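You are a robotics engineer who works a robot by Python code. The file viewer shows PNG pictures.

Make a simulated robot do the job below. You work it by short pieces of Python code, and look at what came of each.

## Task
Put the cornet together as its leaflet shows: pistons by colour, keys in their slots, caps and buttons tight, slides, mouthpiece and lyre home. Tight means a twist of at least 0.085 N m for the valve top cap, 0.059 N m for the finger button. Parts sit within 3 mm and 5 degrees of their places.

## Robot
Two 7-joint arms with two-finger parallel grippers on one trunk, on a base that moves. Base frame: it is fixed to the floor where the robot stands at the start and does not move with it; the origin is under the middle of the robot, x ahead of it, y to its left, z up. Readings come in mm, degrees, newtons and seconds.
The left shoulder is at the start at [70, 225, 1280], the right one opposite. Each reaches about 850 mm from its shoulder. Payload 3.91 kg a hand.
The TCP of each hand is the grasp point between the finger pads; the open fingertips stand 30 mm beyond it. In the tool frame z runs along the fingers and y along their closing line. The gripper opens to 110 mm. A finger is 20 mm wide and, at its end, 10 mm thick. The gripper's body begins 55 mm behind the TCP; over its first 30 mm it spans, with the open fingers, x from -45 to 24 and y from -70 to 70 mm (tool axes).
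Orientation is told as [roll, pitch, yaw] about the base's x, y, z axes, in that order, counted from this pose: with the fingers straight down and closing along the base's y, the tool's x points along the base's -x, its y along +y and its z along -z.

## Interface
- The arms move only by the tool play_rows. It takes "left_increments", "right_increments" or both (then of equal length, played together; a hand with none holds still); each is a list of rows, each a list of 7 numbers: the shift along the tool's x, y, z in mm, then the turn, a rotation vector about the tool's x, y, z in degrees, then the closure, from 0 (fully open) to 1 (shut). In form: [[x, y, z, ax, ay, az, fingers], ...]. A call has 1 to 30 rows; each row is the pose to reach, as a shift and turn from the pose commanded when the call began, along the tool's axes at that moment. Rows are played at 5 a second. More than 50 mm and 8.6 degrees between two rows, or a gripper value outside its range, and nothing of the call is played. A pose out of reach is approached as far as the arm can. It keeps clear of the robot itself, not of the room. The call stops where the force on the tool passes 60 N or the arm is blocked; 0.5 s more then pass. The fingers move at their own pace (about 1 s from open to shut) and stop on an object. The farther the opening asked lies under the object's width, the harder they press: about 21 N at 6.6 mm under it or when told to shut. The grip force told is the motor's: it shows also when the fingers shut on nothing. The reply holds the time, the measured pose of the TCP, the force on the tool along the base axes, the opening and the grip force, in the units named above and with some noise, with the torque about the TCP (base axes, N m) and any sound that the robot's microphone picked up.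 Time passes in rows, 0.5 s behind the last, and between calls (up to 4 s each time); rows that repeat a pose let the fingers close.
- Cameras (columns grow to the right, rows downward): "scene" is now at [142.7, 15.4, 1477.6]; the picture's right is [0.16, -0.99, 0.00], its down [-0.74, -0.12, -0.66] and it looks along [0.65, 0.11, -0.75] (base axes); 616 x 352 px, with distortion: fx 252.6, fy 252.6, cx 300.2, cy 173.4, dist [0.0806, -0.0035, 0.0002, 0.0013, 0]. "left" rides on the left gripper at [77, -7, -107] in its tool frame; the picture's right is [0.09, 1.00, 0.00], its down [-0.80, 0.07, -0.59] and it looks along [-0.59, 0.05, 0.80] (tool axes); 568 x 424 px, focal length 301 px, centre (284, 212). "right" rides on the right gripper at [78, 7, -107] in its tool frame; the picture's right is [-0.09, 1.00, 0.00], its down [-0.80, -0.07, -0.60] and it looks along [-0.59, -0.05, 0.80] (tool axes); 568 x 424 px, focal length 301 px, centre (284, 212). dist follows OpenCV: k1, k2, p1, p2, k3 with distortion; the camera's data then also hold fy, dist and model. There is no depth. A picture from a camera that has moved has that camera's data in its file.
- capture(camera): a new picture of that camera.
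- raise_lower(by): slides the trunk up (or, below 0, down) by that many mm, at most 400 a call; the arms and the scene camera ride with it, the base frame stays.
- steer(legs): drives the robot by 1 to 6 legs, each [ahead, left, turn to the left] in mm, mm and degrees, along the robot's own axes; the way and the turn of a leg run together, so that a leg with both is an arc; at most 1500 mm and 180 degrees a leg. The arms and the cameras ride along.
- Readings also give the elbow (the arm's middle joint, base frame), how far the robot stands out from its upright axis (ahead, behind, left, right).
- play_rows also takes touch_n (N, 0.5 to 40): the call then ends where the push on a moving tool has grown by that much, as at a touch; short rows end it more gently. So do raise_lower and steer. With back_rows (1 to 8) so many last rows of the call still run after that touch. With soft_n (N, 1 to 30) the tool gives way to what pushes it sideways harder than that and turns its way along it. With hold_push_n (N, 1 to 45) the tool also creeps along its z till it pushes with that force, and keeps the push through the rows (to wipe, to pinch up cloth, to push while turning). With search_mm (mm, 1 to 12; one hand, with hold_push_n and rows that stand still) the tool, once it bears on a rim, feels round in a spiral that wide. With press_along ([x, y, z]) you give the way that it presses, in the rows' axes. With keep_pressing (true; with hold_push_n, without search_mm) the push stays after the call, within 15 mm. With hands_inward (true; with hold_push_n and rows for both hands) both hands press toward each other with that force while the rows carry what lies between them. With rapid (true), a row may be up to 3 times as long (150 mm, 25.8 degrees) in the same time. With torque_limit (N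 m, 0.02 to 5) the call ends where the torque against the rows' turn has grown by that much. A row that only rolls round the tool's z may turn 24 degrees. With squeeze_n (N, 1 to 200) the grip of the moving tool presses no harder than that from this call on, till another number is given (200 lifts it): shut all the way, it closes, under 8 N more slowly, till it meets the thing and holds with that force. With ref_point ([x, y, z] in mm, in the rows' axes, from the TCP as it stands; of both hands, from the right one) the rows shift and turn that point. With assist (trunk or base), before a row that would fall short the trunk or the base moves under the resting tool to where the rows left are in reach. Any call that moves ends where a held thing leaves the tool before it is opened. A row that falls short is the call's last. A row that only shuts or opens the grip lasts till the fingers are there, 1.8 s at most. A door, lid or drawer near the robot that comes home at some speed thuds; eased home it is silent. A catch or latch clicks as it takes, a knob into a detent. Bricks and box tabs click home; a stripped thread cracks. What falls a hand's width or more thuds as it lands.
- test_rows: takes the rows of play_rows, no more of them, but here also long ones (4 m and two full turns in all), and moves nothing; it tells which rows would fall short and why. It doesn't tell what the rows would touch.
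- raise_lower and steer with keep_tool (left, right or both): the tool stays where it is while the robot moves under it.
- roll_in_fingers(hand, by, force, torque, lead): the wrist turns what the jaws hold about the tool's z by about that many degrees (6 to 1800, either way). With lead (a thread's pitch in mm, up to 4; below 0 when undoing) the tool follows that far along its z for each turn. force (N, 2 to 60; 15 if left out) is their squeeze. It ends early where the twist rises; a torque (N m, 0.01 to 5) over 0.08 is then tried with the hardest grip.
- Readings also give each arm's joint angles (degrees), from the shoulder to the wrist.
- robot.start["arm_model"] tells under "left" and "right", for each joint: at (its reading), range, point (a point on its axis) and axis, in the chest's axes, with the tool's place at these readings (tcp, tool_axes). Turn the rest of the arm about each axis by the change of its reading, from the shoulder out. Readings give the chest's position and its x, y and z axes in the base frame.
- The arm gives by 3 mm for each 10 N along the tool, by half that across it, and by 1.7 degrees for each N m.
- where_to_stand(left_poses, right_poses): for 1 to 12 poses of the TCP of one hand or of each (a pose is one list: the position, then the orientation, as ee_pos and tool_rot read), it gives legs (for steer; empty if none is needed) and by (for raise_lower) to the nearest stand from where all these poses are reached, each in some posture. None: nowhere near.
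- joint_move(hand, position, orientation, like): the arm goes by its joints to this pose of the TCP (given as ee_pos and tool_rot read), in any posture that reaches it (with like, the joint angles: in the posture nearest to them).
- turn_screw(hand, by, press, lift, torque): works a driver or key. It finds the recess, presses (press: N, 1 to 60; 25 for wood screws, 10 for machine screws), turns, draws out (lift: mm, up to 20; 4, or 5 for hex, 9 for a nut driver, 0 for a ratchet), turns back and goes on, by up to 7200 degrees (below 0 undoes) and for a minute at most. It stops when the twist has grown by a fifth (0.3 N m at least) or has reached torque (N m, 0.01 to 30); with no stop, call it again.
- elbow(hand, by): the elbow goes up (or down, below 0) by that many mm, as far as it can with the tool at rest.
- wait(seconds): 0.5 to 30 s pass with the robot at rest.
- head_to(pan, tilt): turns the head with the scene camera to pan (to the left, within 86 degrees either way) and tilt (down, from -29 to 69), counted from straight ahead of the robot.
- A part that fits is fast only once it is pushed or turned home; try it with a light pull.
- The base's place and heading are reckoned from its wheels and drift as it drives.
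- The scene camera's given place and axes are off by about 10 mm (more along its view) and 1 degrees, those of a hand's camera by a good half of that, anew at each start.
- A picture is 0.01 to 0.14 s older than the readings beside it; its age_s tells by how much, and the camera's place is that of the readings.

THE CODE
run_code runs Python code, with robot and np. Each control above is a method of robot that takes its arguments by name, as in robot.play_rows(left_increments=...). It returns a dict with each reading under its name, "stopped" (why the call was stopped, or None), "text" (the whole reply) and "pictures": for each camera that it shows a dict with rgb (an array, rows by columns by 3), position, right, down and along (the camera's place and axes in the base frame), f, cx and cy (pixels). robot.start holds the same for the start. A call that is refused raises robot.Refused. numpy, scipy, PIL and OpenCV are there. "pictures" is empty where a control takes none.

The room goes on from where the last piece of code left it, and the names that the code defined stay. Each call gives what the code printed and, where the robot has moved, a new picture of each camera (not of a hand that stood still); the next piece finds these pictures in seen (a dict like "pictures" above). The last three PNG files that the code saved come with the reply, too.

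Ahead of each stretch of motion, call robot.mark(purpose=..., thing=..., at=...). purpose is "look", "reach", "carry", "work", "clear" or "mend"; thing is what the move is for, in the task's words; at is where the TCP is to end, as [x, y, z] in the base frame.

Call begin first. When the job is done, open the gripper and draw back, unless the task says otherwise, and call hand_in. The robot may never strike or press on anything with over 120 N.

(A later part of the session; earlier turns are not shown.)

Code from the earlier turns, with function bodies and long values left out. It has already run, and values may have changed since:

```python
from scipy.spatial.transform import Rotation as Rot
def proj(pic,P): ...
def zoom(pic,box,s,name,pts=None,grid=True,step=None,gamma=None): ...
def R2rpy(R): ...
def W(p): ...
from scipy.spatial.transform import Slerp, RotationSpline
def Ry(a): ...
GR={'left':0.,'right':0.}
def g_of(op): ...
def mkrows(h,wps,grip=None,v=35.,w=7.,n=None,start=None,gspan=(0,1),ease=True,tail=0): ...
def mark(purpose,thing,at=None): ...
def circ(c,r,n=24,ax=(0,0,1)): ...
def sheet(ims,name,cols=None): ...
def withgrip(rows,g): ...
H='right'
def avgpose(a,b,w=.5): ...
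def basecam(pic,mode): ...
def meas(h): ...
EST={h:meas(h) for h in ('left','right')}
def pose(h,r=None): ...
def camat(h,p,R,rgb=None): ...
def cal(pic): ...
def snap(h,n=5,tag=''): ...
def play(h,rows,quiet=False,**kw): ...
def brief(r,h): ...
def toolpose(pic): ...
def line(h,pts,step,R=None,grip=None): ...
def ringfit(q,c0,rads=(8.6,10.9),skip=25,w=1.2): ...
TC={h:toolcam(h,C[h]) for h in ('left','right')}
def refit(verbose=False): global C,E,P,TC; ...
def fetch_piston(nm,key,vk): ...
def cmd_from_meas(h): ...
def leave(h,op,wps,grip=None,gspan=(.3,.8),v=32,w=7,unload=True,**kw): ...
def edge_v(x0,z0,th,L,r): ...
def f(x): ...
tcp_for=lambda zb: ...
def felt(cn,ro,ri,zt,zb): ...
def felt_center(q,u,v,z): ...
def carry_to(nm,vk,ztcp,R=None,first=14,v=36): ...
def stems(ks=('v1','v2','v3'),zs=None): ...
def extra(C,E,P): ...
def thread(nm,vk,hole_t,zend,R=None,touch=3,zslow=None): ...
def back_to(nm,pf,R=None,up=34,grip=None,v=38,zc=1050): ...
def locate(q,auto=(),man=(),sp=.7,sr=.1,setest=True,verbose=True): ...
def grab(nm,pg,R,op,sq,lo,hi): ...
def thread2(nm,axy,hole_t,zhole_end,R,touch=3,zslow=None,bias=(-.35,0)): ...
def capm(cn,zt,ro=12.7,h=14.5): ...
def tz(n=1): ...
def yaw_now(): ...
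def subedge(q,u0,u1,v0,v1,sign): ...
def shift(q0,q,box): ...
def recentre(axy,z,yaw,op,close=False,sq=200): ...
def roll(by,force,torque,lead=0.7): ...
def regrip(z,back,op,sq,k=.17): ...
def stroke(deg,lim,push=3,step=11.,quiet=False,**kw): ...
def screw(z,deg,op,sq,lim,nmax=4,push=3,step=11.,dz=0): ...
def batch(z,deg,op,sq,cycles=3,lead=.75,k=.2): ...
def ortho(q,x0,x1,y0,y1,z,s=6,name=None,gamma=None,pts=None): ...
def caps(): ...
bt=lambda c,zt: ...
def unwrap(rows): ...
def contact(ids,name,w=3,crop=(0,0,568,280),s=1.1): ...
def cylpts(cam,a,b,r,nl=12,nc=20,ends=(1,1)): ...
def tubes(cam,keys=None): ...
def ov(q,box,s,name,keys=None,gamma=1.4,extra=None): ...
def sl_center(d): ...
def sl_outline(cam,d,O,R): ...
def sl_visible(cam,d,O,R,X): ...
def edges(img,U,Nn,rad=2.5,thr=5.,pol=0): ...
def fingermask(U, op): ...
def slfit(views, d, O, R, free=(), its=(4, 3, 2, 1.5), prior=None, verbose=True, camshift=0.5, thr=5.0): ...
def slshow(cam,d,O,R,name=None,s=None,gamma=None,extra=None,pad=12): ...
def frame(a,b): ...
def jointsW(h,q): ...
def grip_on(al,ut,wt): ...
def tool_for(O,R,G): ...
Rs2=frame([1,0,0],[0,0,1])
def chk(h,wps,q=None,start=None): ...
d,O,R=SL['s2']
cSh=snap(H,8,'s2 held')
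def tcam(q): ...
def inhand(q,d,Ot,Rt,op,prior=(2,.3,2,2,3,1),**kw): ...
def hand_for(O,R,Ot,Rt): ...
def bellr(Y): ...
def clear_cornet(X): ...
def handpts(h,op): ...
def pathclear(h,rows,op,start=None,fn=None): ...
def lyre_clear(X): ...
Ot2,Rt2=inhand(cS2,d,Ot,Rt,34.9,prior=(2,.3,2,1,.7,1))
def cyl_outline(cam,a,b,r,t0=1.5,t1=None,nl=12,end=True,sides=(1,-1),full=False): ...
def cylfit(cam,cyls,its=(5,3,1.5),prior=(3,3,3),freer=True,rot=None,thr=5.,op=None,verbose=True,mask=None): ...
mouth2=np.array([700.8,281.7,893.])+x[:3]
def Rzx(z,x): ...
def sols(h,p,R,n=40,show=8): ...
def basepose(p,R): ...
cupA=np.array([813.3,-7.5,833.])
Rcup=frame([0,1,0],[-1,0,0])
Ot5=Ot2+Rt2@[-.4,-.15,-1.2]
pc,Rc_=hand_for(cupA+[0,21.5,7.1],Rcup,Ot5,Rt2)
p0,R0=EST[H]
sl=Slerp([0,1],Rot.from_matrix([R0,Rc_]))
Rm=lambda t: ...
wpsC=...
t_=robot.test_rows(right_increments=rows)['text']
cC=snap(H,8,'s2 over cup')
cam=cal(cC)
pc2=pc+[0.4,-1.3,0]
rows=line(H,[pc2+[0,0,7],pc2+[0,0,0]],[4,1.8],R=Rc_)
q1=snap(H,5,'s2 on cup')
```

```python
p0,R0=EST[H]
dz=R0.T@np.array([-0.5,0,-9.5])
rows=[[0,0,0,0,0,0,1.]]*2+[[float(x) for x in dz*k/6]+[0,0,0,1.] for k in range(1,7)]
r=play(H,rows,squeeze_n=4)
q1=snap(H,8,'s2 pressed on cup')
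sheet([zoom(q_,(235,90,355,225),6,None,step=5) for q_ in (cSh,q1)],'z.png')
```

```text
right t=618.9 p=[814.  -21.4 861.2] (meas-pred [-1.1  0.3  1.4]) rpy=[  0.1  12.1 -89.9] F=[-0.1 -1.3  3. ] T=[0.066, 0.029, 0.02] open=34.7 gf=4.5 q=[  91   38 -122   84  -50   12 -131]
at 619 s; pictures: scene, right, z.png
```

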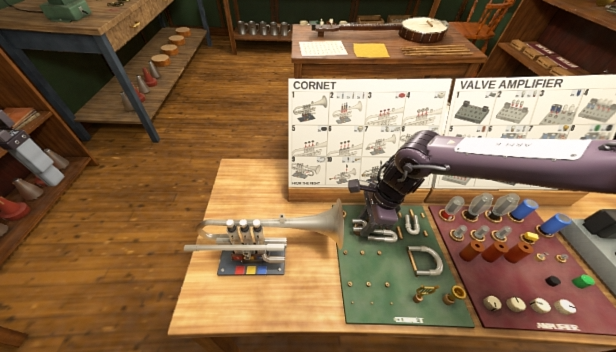

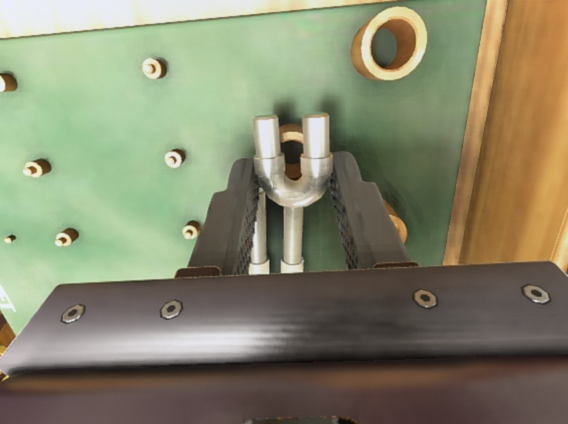

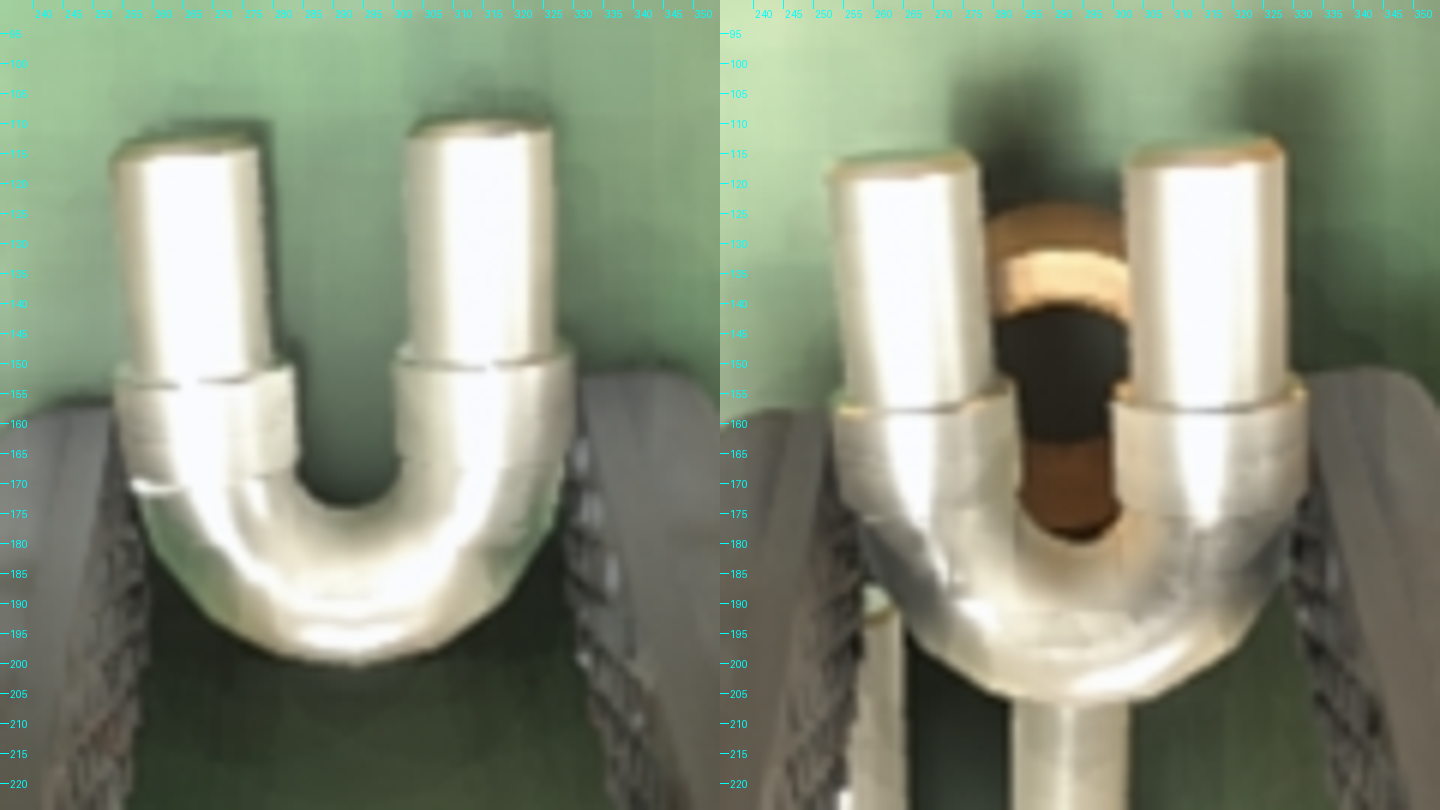

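```python
def grip_roll(al,ut,wt,th):
    p,R=grip_on(al,ut,wt);Q=Rot.from_rotvec([-np.radians(th),0,0]).as_matrix()
    return Q@p,Q@R
def tipc(al,uf,wf,tip=32.):  # front corner -> tip face centre, for grip_on (30 mm tip)
    a=np.radians(al);e=tip-30
    return uf+10*np.sin(a)+e*np.cos(a), wf-10*np.cos(a)+e*np.sin(a)
G2=grip_roll(65,*tipc(65,17.3,-3.5),12.5)
print(G2[0],G2[1].round(2))
# hand at home
ph_,Rh_=tool_for(mouth2+[16,0,0],Rs2,G2);print('home',ph_,Rh_[:,2])
pathclear(H,[[0]*7],34,start=(ph_,Rh_))
Oc=np.array([813.7,-8.8+22,840.1]);Rcp=frame([0,1,.05],[-1,0,0])
pg,Rg=tool_for(Oc,Rcp,G2);print(pg,R2rpy(Rg),EST[H][0])
p0,R0=EST[H]
sols(H,ph_,Rh_,n=10,show=3);
```

```text
[-39.89   4.6   20.77] [[ 0.91  0.    0.42]
 [ 0.09 -0.98 -0.2 ]
 [ 0.41  0.22 -0.88]]
home [677.12 261.21 898.78] [ 0.42  0.88 -0.2 ]
{'body': (23.0, 0), 'motor': (66.2, 0), 'cam': (25.0, 0), 'wrist': (55.9, 0), 'fing': (1.7, 0)}
[809.1  -27.67 858.85] [ 14.07  27.22 -84.1 ] [813.96 -21.41 861.22]
[677. 261. 899.] 1
   margin 3 [71, 20, -144, 100, 52, -14, -30] [[628, -148, 1168], [581, 20, 943], [597, 93, 936]]
at 619 s; pictures: none, as the robot has not moved
```

```python
g=g_of(43);dt=R0.T@np.array([0,1.8,1.0])
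pre=[[float(x) for x in dt]+[0,0,0,1.],[float(x) for x in dt]+[0,0,0,g]]
GR[H]=g;rows=mkrows(H,[(pg+[0,0,1.5],Rg)],n=4,ease=False);GR[H]=1.
mark('mend','second valve slide',pg)
r=play(H,pre+rows,squeeze_n=12)
q1=snap(H,8,'s2 flat on cup');cam=cal(q1)
d_,O_,R_,_=slfit([(cam,43)],d,Oc,Rcp,its=(6,4,2.5,1.5),prior=np.array([3,3,1.,2,4,5]),camshift=.01)
slshow(cam,d_,O_,R_,'z.png',s=8,pad=25,extra=circ(cupA+[.4,-1.3,0],13.7))
```

```text
right t=620.9 p=[808.7 -27.7 860. ] (meas-pred [-1.4  0.1 -1.3]) rpy=[ 14.1  27.1 -84.1] F=[0.2 0.1 0.3] T=[-0.035, -0.024, 0.0] open=42.9 gf=0.1 q=[  86   53 -120   93  -29    9 -142]
O [816.54  13.9  841.06] a [0.007, 1.0, -0.009] b [-1.0, 0.007, -0.021] {'S': 22.0, 'Li': 16.0, 'Lo': 8.0, 'ri': 5.62, 'ro': 7.08, 'rb': 6.38} n [53] med 0.26 sh [[0.0, 0.0, 0.0]]
at 621 s; pictures: scene, right, z.png
```

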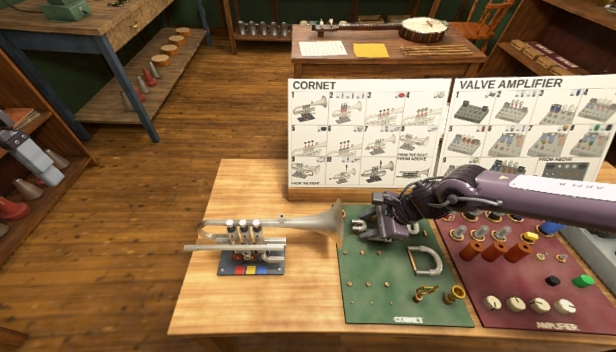

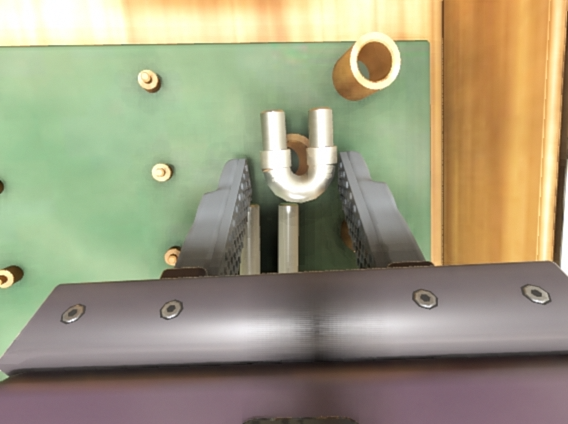

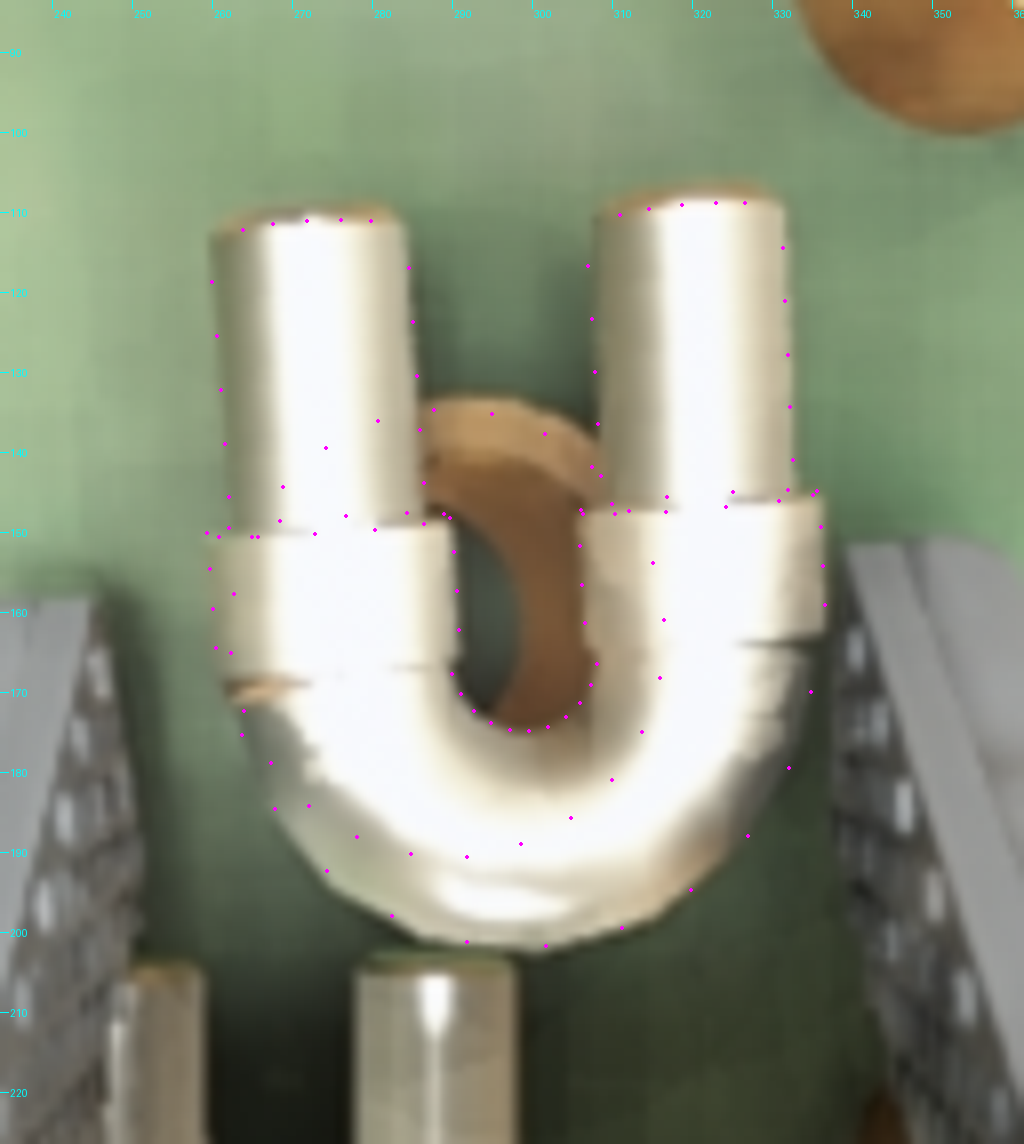

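```python
Rfl=frame([R_[0,0],R_[1,0],.01],[R_[0,1],R_[1,1],-.01])
pg,Rg=tool_for(O_,Rfl,G2);print(pg-EST[H][0],R2rpy(Rg))
rows=mkrows(H,[(pg,Rg)],n=2,ease=False)
r=play(H,withgrip(rows,1.),squeeze_n=12)
cSh2=snap(H,8,'s2 held deep')
Rt0=G2[1].T;Ot0=-Rt0@G2[0]
Ot,Rt=inhand(cSh2,d,Ot0,Rt0,r['right_opening'],prior=(2,1,2,1,2,1))
print('shift in slide frame',Rt0.T@(Ot-Ot0),np.degrees(Rot.from_matrix(Rt0.T@Rt).as_rotvec()))
slshow(tcam(cSh2),d,Ot,Rt,'z.png',s=8,pad=25)
```

```text
[2.71 1.51 1.37] [ 14.44  24.88 -84.35]
right t=623.0 p=[811.2 -26.  861.5] (meas-pred [-0.8  0.6  0.6]) rpy=[ 14.4  24.8 -84.3] F=[-0.2  0.2  0.5] T=[0.005, -0.031, 0.0] open=34.0 gf=11.6 q=[  86   52 -120   93  -31    7 -141]
O [26.99  0.14 35.04] a [0.906, 0.002, 0.424] b [0.093, -0.977, -0.193] {'S': 22.0, 'Li': 16.0, 'Lo': 8.0, 'ri': 5.62, 'ro': 7.08, 'rb': 6.38} n [51] med 0.14 sh [[-0.0, -0.0, -0.0]]
shift in slide frame [-0.62  0.07  0.93] [-0.12  0.07 -0.13]
at 623 s; pictures: scene, right, z.png
```

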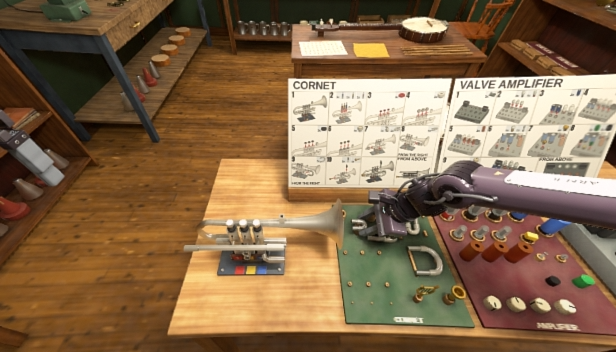

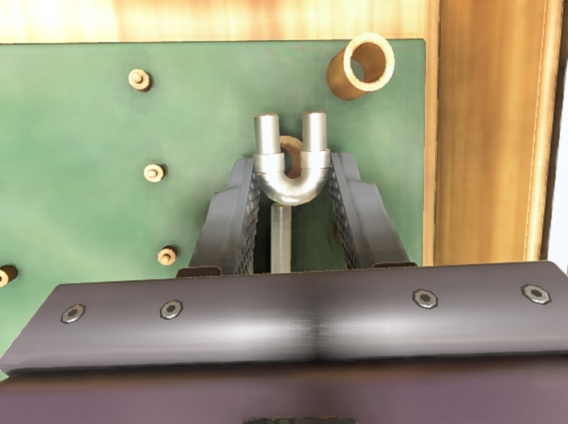

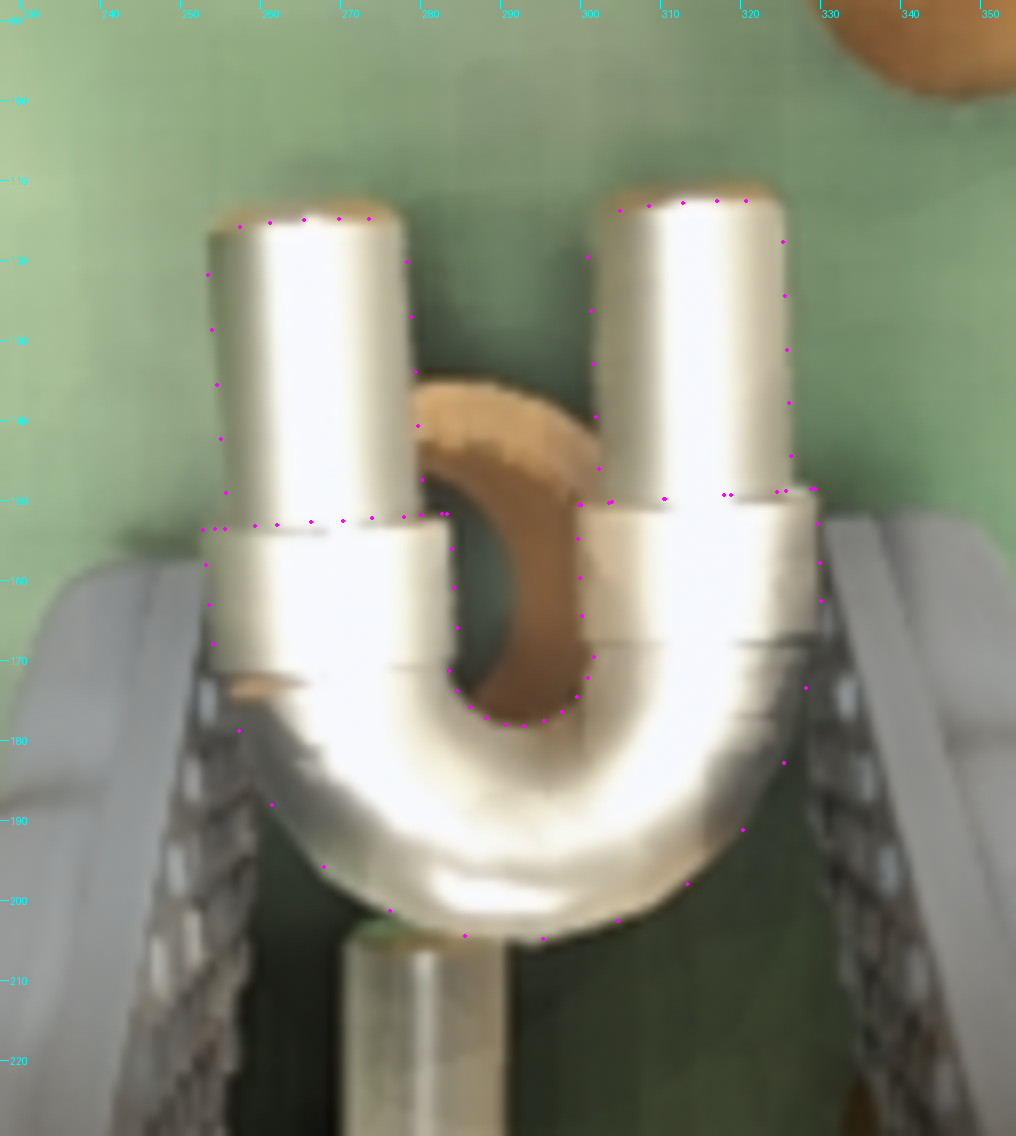

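```python
G14=grip_roll(65,*tipc(65,17.3,-3.5),14.0);Rt=G14[1].T
ph,Rh=hand_for(np.array([700.6-7,281.9,893.8]),Rs2,Ot,Rt);print(ph,R2rpy(Rh))
p0,R0=EST[H];sl=Slerp([0,1],Rot.from_matrix([R0,Rh]));Rm=lambda t:sl(t).as_matrix()
wpsB=[(p0+[0,0,35],R0),([765,-20,935],Rm(.05)),([675,-4,952],Rm(.3)),([622,105,942],Rm(.7)),([618,222,912],Rm(.97)),(ph-[18,3,-1],Rh),(ph,Rh)]
rows=mkrows(H,wpsB,v=34,w=7.5);print(len(rows))
pathclear(H,rows[1:],35);pathclear(H,rows,35,fn=lyre_clear)
t_=robot.test_rows(right_increments=rows)['text'];print(t_)
```

```text
[654.33 262.19 898.85] [-77.27   5.87 155.66]
25
{'body': (43.2, 23), 'motor': (67.2, 23), 'cam': (33.1, 18), 'wrist': (66.3, 23), 'fing': (24.1, 23)}
{'body': (62.6, 12), 'motor': (56.4, 10), 'cam': (133.7, 17), 'wrist': (77.0, 13), 'fing': (88.1, 10)}
every row is in reach
at 623 s; pictures: scene
```

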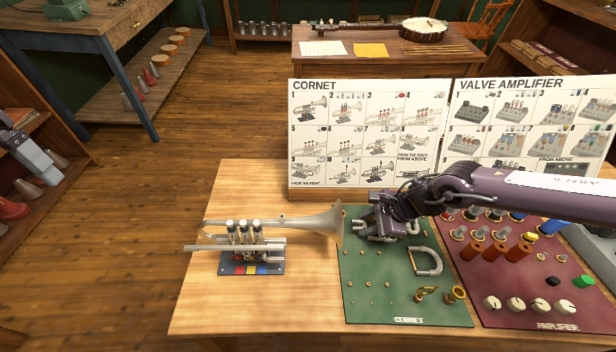

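```python
mark('carry','second valve slide',ph)
r=play(H,rows)
cS6=snap(H,10,'s2 before tubes again');cL=snap('left',12,'left sees s2');sN=snap('scene',12,'scene sees s2')
Ot6,Rt6=inhand(cS6,d,Ot,Rt,r['right_opening'],prior=(2,1,2,.5,1,1))
cam=cal(cS6);cy=[dict(a=mouth2+[0,0,s],b=mouth2+[20,0,s],r=7.39,t1=17) for s in (-11,11)]
x,X=cylfit(cam,cy,prior=(3,3,3),freer=False,its=(6,3,2,1.5))
pe,Re=EST[H];tips=pe+Re@Ot6;print('tips',tips,'mouth',mouth2+x[:3],'dir',Re@Rt6[:,0],Re@Rt6[:,1])
zoom(cS6,(225,35,360,215),7,'a.png',pts=np.vstack([proj(cam,X),proj(TC[H],sl_outline(tcam(cS6),d,Ot6,Rt6)[0])]))
zoom(cL,(0,5,60,65),16,'b.png',step=5)
zoom(sN,(232,240,272,285),20,'c.png',step=5)
```

```text
right t=628.3 p=[654.  261.8 898.4] (meas-pred [-0.6 -0.6 -0.8]) rpy=[-77.2   5.9 155.6] F=[-0.6 -0.1  0. ] T=[0.023, -0.045, 0.0] open=33.9 gf=12.2 q=[  46   36 -111  107   29   -6  -52]
O [28.18  0.19 33.42] a [0.904, 0.008, 0.428] b [0.111, -0.97, -0.215] {'S': 22.0, 'Li': 16.0, 'Lo': 8.0, 'ri': 5.62, 'ro': 7.08, 'rb': 6.38} n [54] med 0.2 sh [[0.0, -0.0, -0.0]]
shift [-0.26 -0.25  0.18] dr 0.00 rot [ 0.  0. -0.] n 59 med 0.18
tips [693.68 279.61 893.77] mouth [700.75 281.74 894.35] dir [ 1.    0.   -0.01] [0.01 0.   1.  ]
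at 628 s; pictures: scene, right, a.png, b.png, c.png
```

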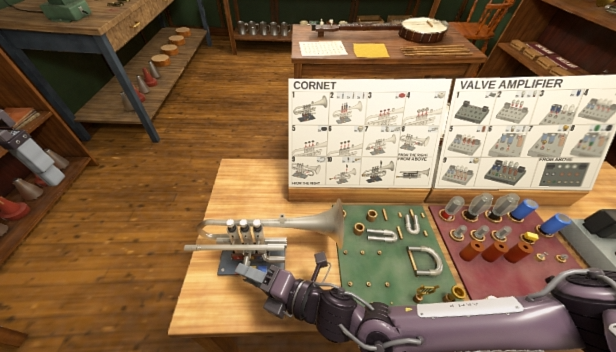

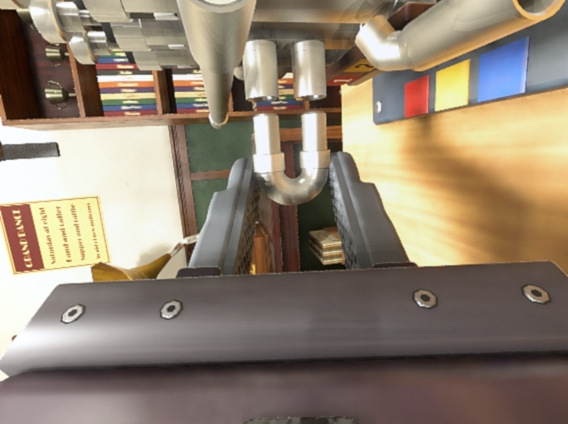

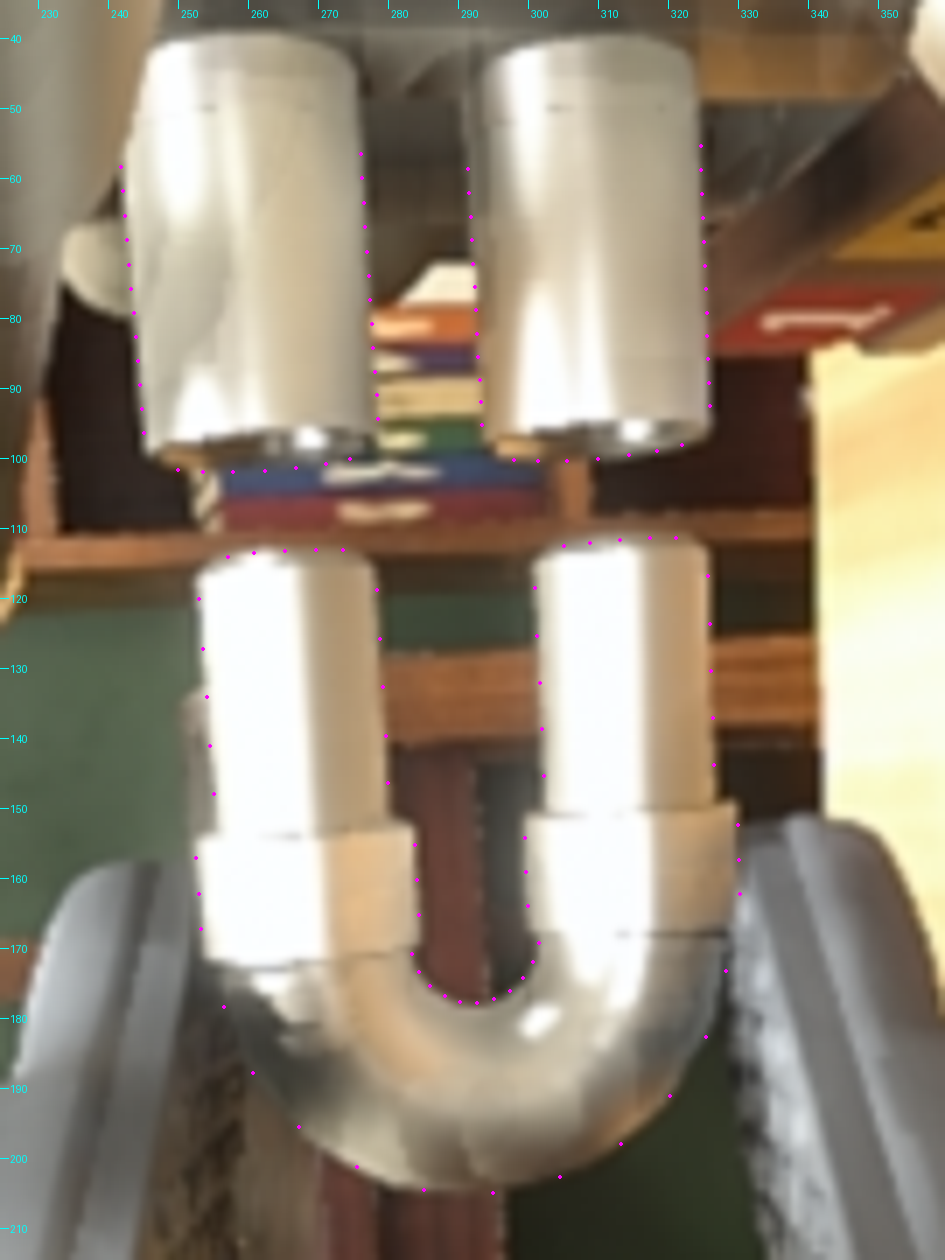

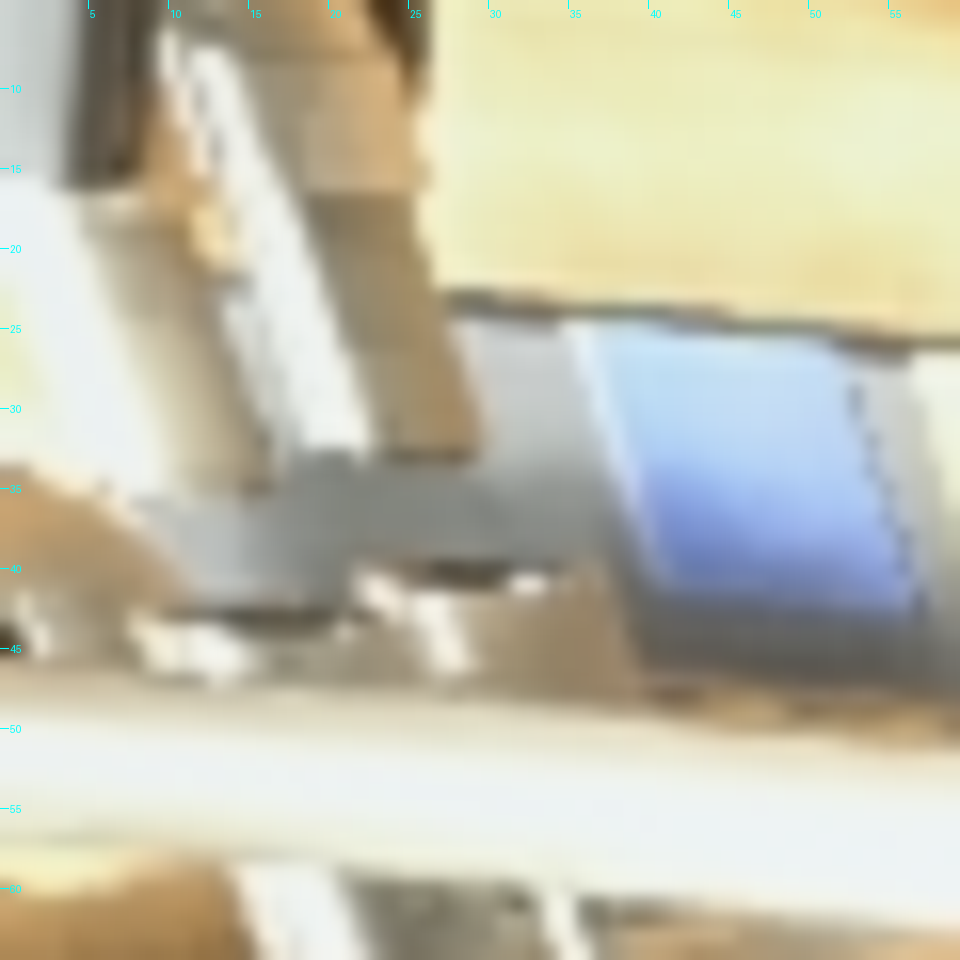

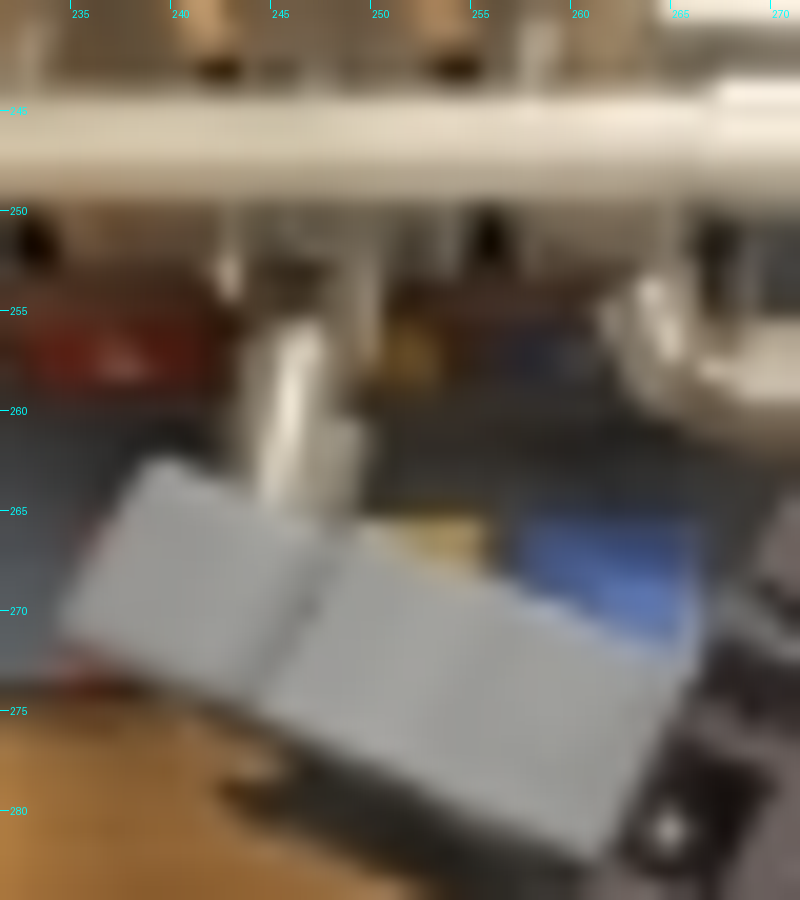

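```python
cl=cal(cL);print(cl['position'])
mo=mouth2+x[:3]
Ow,Rw=pe+Re@Ot6,Re@Rt6
def ringpts(c,ax,r_,n=16):
    ax=np.array(ax,float);e1=np.cross(ax,[0.3,0.5,.8]);e1/=np.linalg.norm(e1);e2=np.cross(ax,e1);return np.array([c+r_*(np.cos(t)*e1+np.sin(t)*e2) for t in np.linspace(0,6.283,n,endpoint=False)])
Xt=np.vstack([cylpts(cl,mo+[0,0,s],mo+[8,0,s],7.39,nl=4,ends=(1,0)) for s in (-11,11)])
Xs=np.vstack([cylpts(cl,Ow+Rw@[0,s,0],Ow+Rw@[-16,s,0],5.62,nl=8,ends=(1,0)) for s in (-11,11)]+[cylpts(cl,Ow+Rw@[-16,s,0],Ow+Rw@[-24,s,0],7.08,nl=4,ends=(0,0)) for s in (-11,11)])
zoom(cL,(0,5,45,55),22,'b.png',step=2,pts=proj(cl,np.vstack([Xt,Xs])),gamma=1.6)
for s in (11,-11):
    a_=Ow+Rw@[0,s,0];print(proj(cl,a_),proj(cl,a_+[0,1,0])-proj(cl,a_),proj(cl,a_+[0,0,1])-proj(cl,a_),proj(cl,mo+[0,0,s]))
```

```text
[ 627.36  571.3  1284.68]
[10.79 36.79] [0.96 0.09] [-0.67  0.11] [15.26 44.28]
[24.54 34.22] [0.91 0.09] [-0.6  0.1] [28.73 41.54]
at 628 s; pictures: b.png
```

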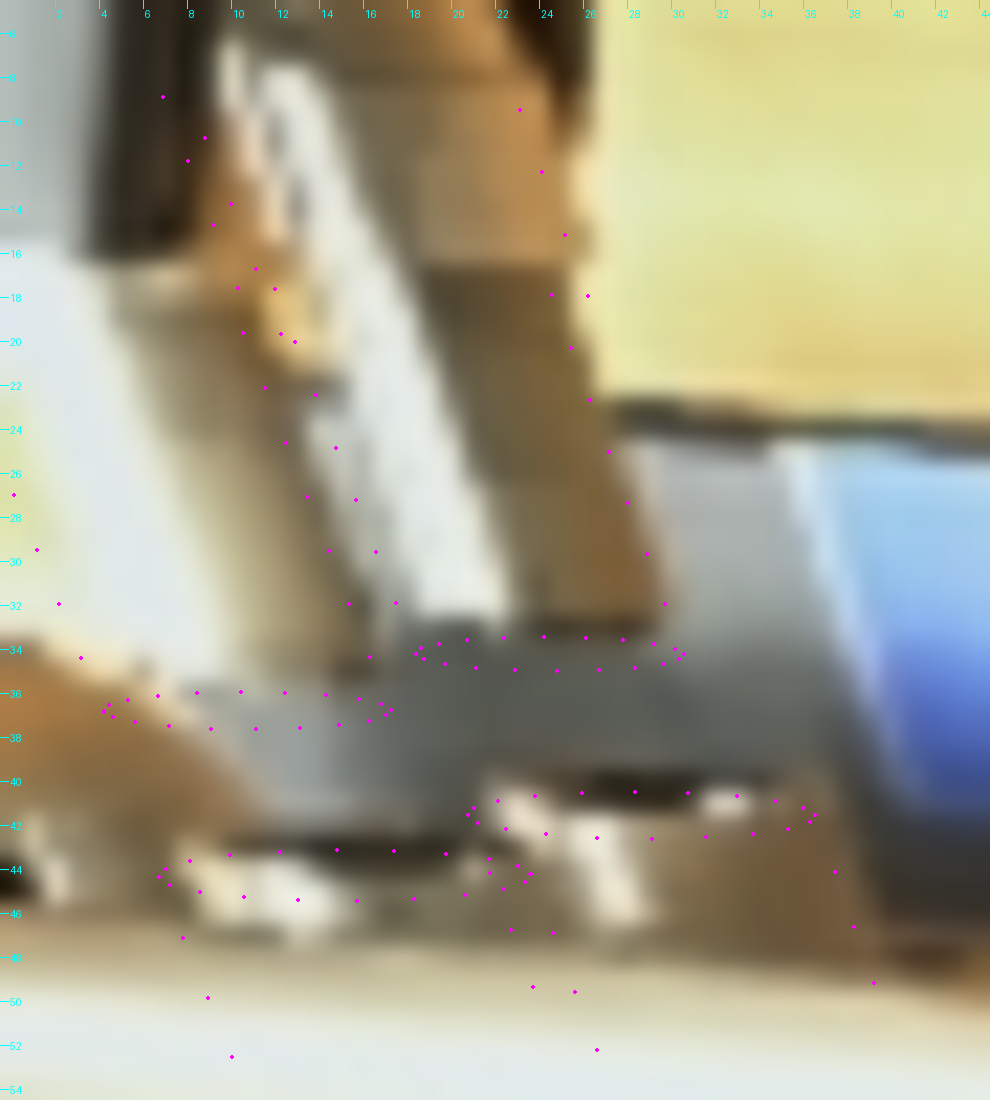

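```python
p0,R0=EST[H]
corr=np.array([0,2.3,0.6])
Rfix=Ry(-0.45)@R0
def about(p,R,Rn,c): return c+Rn@R.T@(p-c)
p1=about(p0,R0,Rfix,tips)+corr
mark('work','second valve slide',p1+[23,0,0])
rows=line(H,[p1+[3,0,0],p1+[10,0,0],p1+[21,0,0]],[1.6,1.5,3.0],R=Rfix)
r=play(H,rows,touch_n=5)
q1=snap(H,6,'s2 going in')
zoom(q1,(215,70,370,225),6,'z.png')
```

```text
right t=631.1 p=[675.2 264.  898.4] (meas-pred [ 1.1 -0.7 -1.3]) rpy=[-77.3   6.3 155.6] F=[ 0.3 -0.8 -0.2] T=[-0.028, -0.046, -0.02] open=34.2 gf=11.9 q=[  47   36 -110  104   27   -5  -50]
at 631 s; pictures: scene, right, z.png
```

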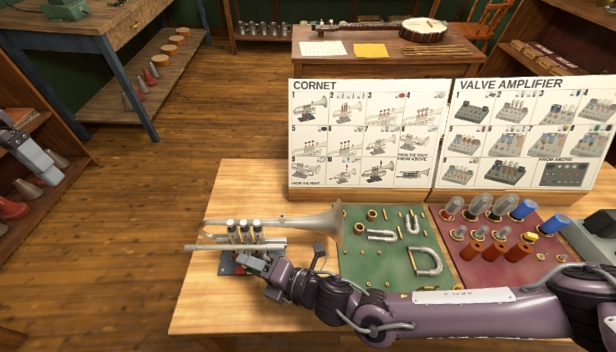

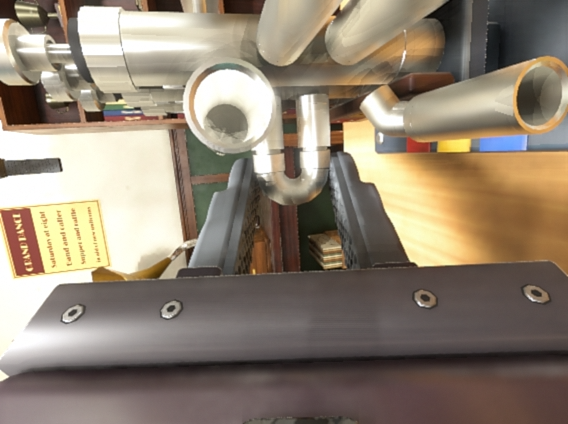

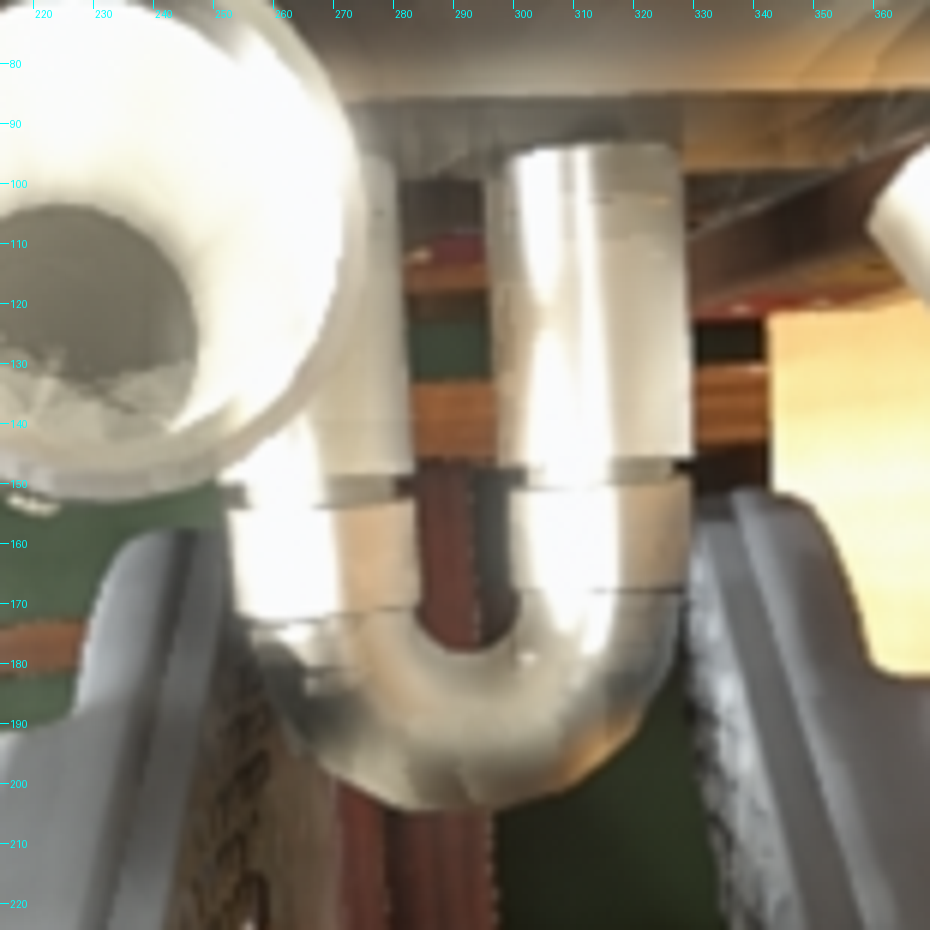

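```python
p0,R0=EST[H]
rows=[[0,0,0,0,0,0,1.]]+line(H,[p0+[4.6,0,0]],[0.8])
r=play(H,rows+[rows[-1]]*2,squeeze_n=22)
q1=snap(H,6,'s2 pressed')
zoom(q1,(215,70,370,225),6,'z.png')
```

```text
right t=633.0 p=[679.  263.9 898.3] (meas-pred [-3.5 -0.2 -0.2]) rpy=[-77.3   6.3 155.7] F=[-4.8 -0.9 -0.9] T=[-0.012, 0.104, 0.06] open=34.0 gf=20.1 q=[  48   36 -110  104   26   -5  -50]
at 633 s; pictures: scene, z.png
```

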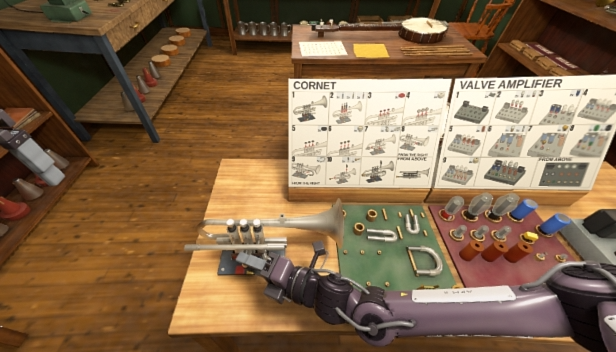

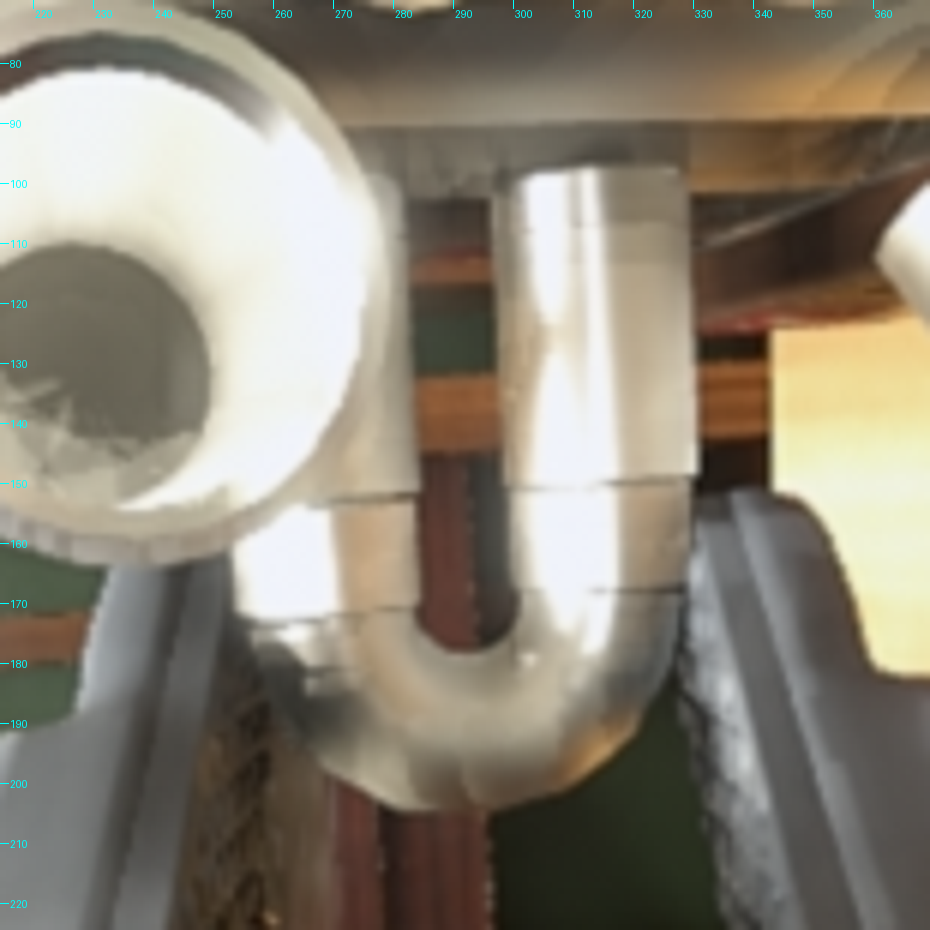

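```python
p0,R0=EST[H]
rows=line(H,[p0+[3.0,0,0]],[1.0])
r=play(H,rows+[rows[-1]]*2)
q1=snap(H,6,'s2 pressed')
F=W(r['right_ft_force']);print(r['text'][-200:])
p0,R0=EST[H]
back=abs(F[0])/2.2+1.0;print('back',back)
zoom(q1,(240,120,350,215),8,'a.png')
```

```text
right t=634.1 p=[676.9 264.4 898.1] (meas-pred [-5.1  0.5 -0.2]) rpy=[-77.1   6.3 156.1] F=[-7.5 -1.5  0.4] T=[-0.029, 0.127, 0.09] open=34.0 gf=20.2 q=[  48   36 -109  104   26   -4  -49]
]
stands out: [457.0, 265.0, 521.0, 456.0]
chest position: [261.9, 215.5, 1275.9]
chest axes: [[0.9854, 0.1701, -0.0017], [-0.1701, 0.9854, -0.0009], [0.0016, 0.0011, 1.0]]
head pan, tilt: [0.1, 46.1]
back 4.397424105774695
at 634 s; pictures: scene, a.png
```

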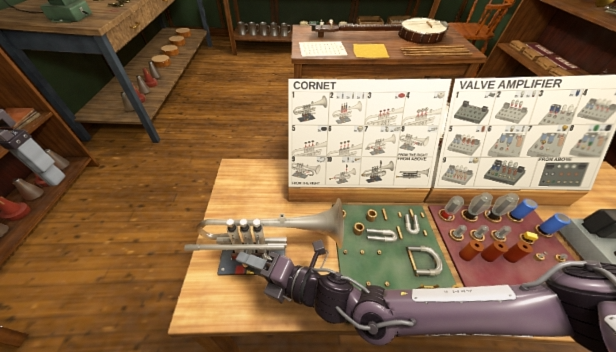

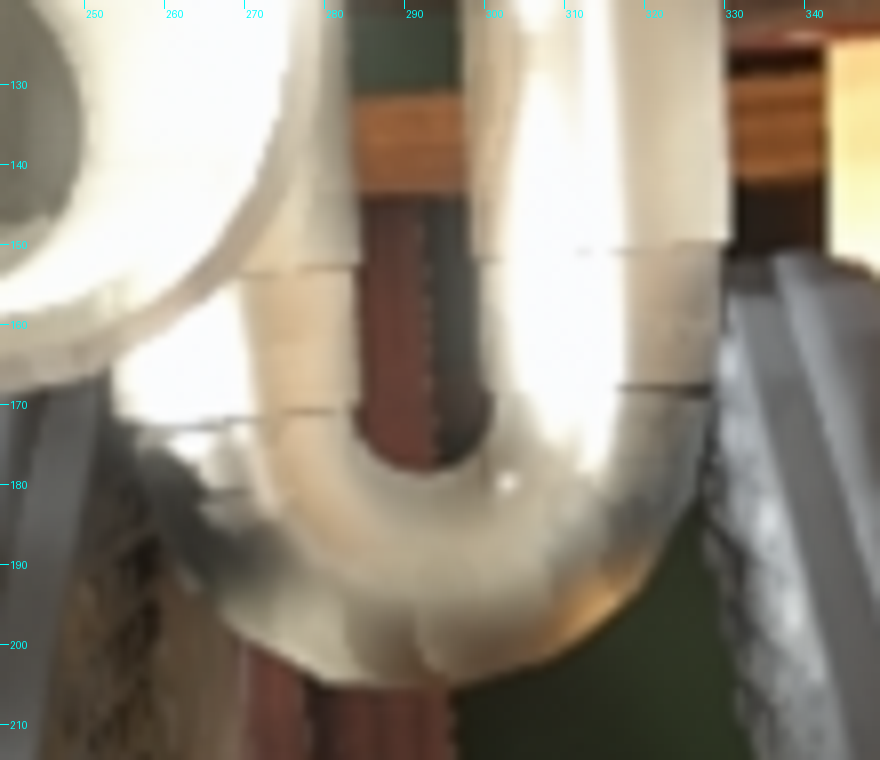

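```python
p0,R0=EST[H];ax=R0.T@np.array([1.,0,0])
r=play(H,[[0,0,0,0,0,0,1.]]*5,hold_push_n=14,press_along=[float(v) for v in ax])
q2=snap(H,6,'s2 pressed more')
sheet([zoom(q_,(250,125,345,215),8,None) for q_ in (q1,q2)],'a.png')
```

```text
right t=635.3 p=[678.8 264.1 898.2] (meas-pred [ 1.9 -0.3  0.1]) rpy=[-77.    6.1 156.4] F=[-14.   -3.3   2. ] T=[-0.039, 0.128, 0.18] open=34.0 gf=20.1 q=[  48   36 -109  104   25   -4  -49]
at 635 s; pictures: scene, a.png
```

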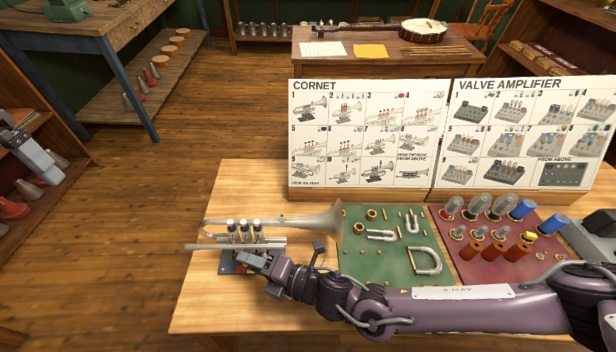

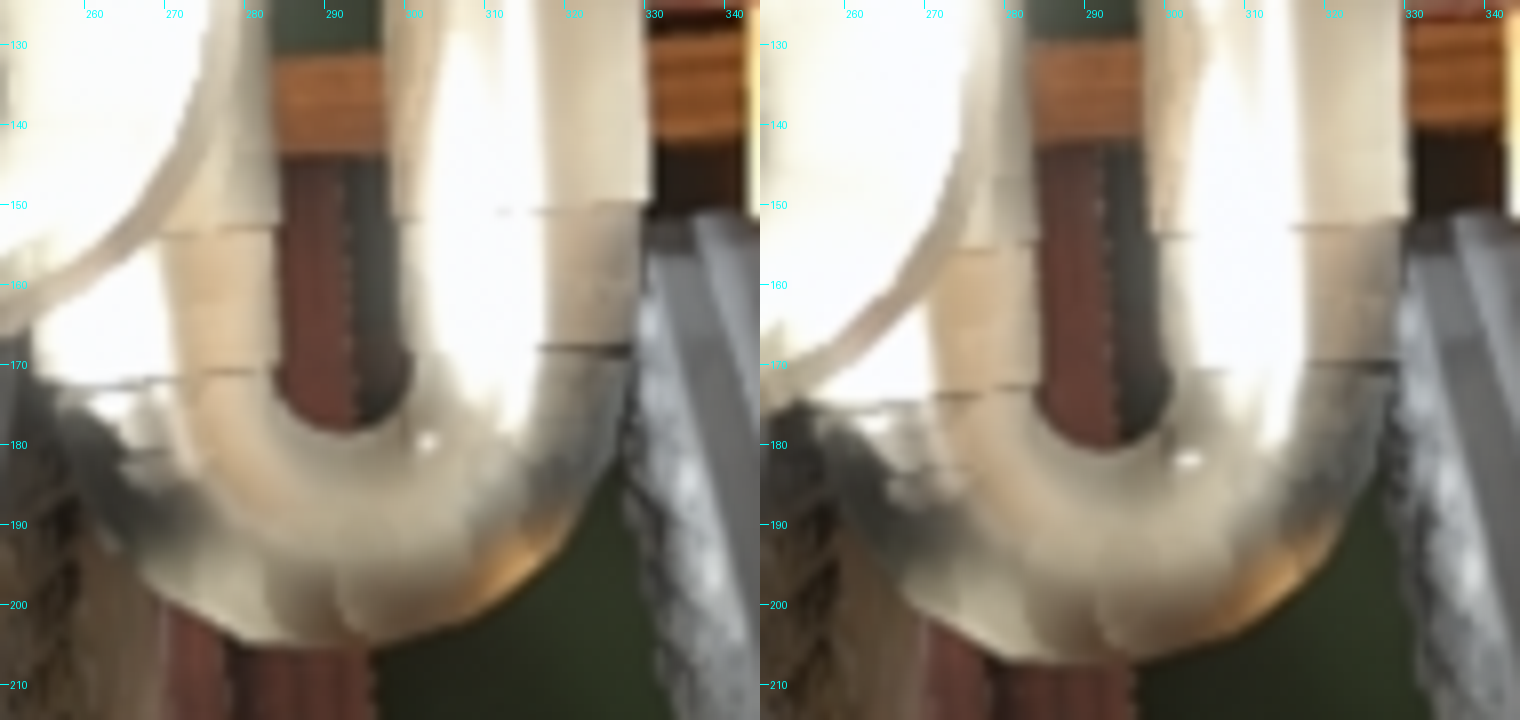

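```python
def along(h,dirW,dists,g=None,**kw):
    ax=EST[h][1].T@np.array(dirW,float);g=GR[h] if g is None else g
    return play(h,[[float(v) for v in ax*s]+[0,0,0,g] for s in dists],**kw)
r=along(H,[-1,0,0],[1.5,3,4.2,4.2])
F1=W(r['right_ft_force'])[0];k=(14+F1)/4.2;print('k',k)
s=float(np.clip((2.8-F1)/max(k,1.8),0,4.5))
r=along(H,[-1,0,0],[s/2,s,s,s])
q3=snap(H,6,'s2 pulled')
sheet([zoom(q_,(250,125,345,215),8,None) for q_ in (q2,q3)],'a.png')
```

```text
right t=636.2 p=[678.4 263.8 898.1] (meas-pred [ 3.8 -0.3 -0.1]) rpy=[-77.1   6.2 156. ] F=[-6.9 -1.   0.3] T=[-0.027, 0.137, 0.1] open=34.0 gf=19.8 q=[  48   36 -109  104   26   -4  -49]
k 1.6954614476074508
right t=637.1 p=[678.  264.3 897.7] (meas-pred [ 4.1  0.5 -0.4]) rpy=[-77.3   6.6 155.6] F=[-1.1 -2.   1.5] T=[-0.02, 0.003, 0.02] open=34.0 gf=20.2 q=[  47   35 -109  104   27   -5  -50]
at 637 s; pictures: scene, a.png
```

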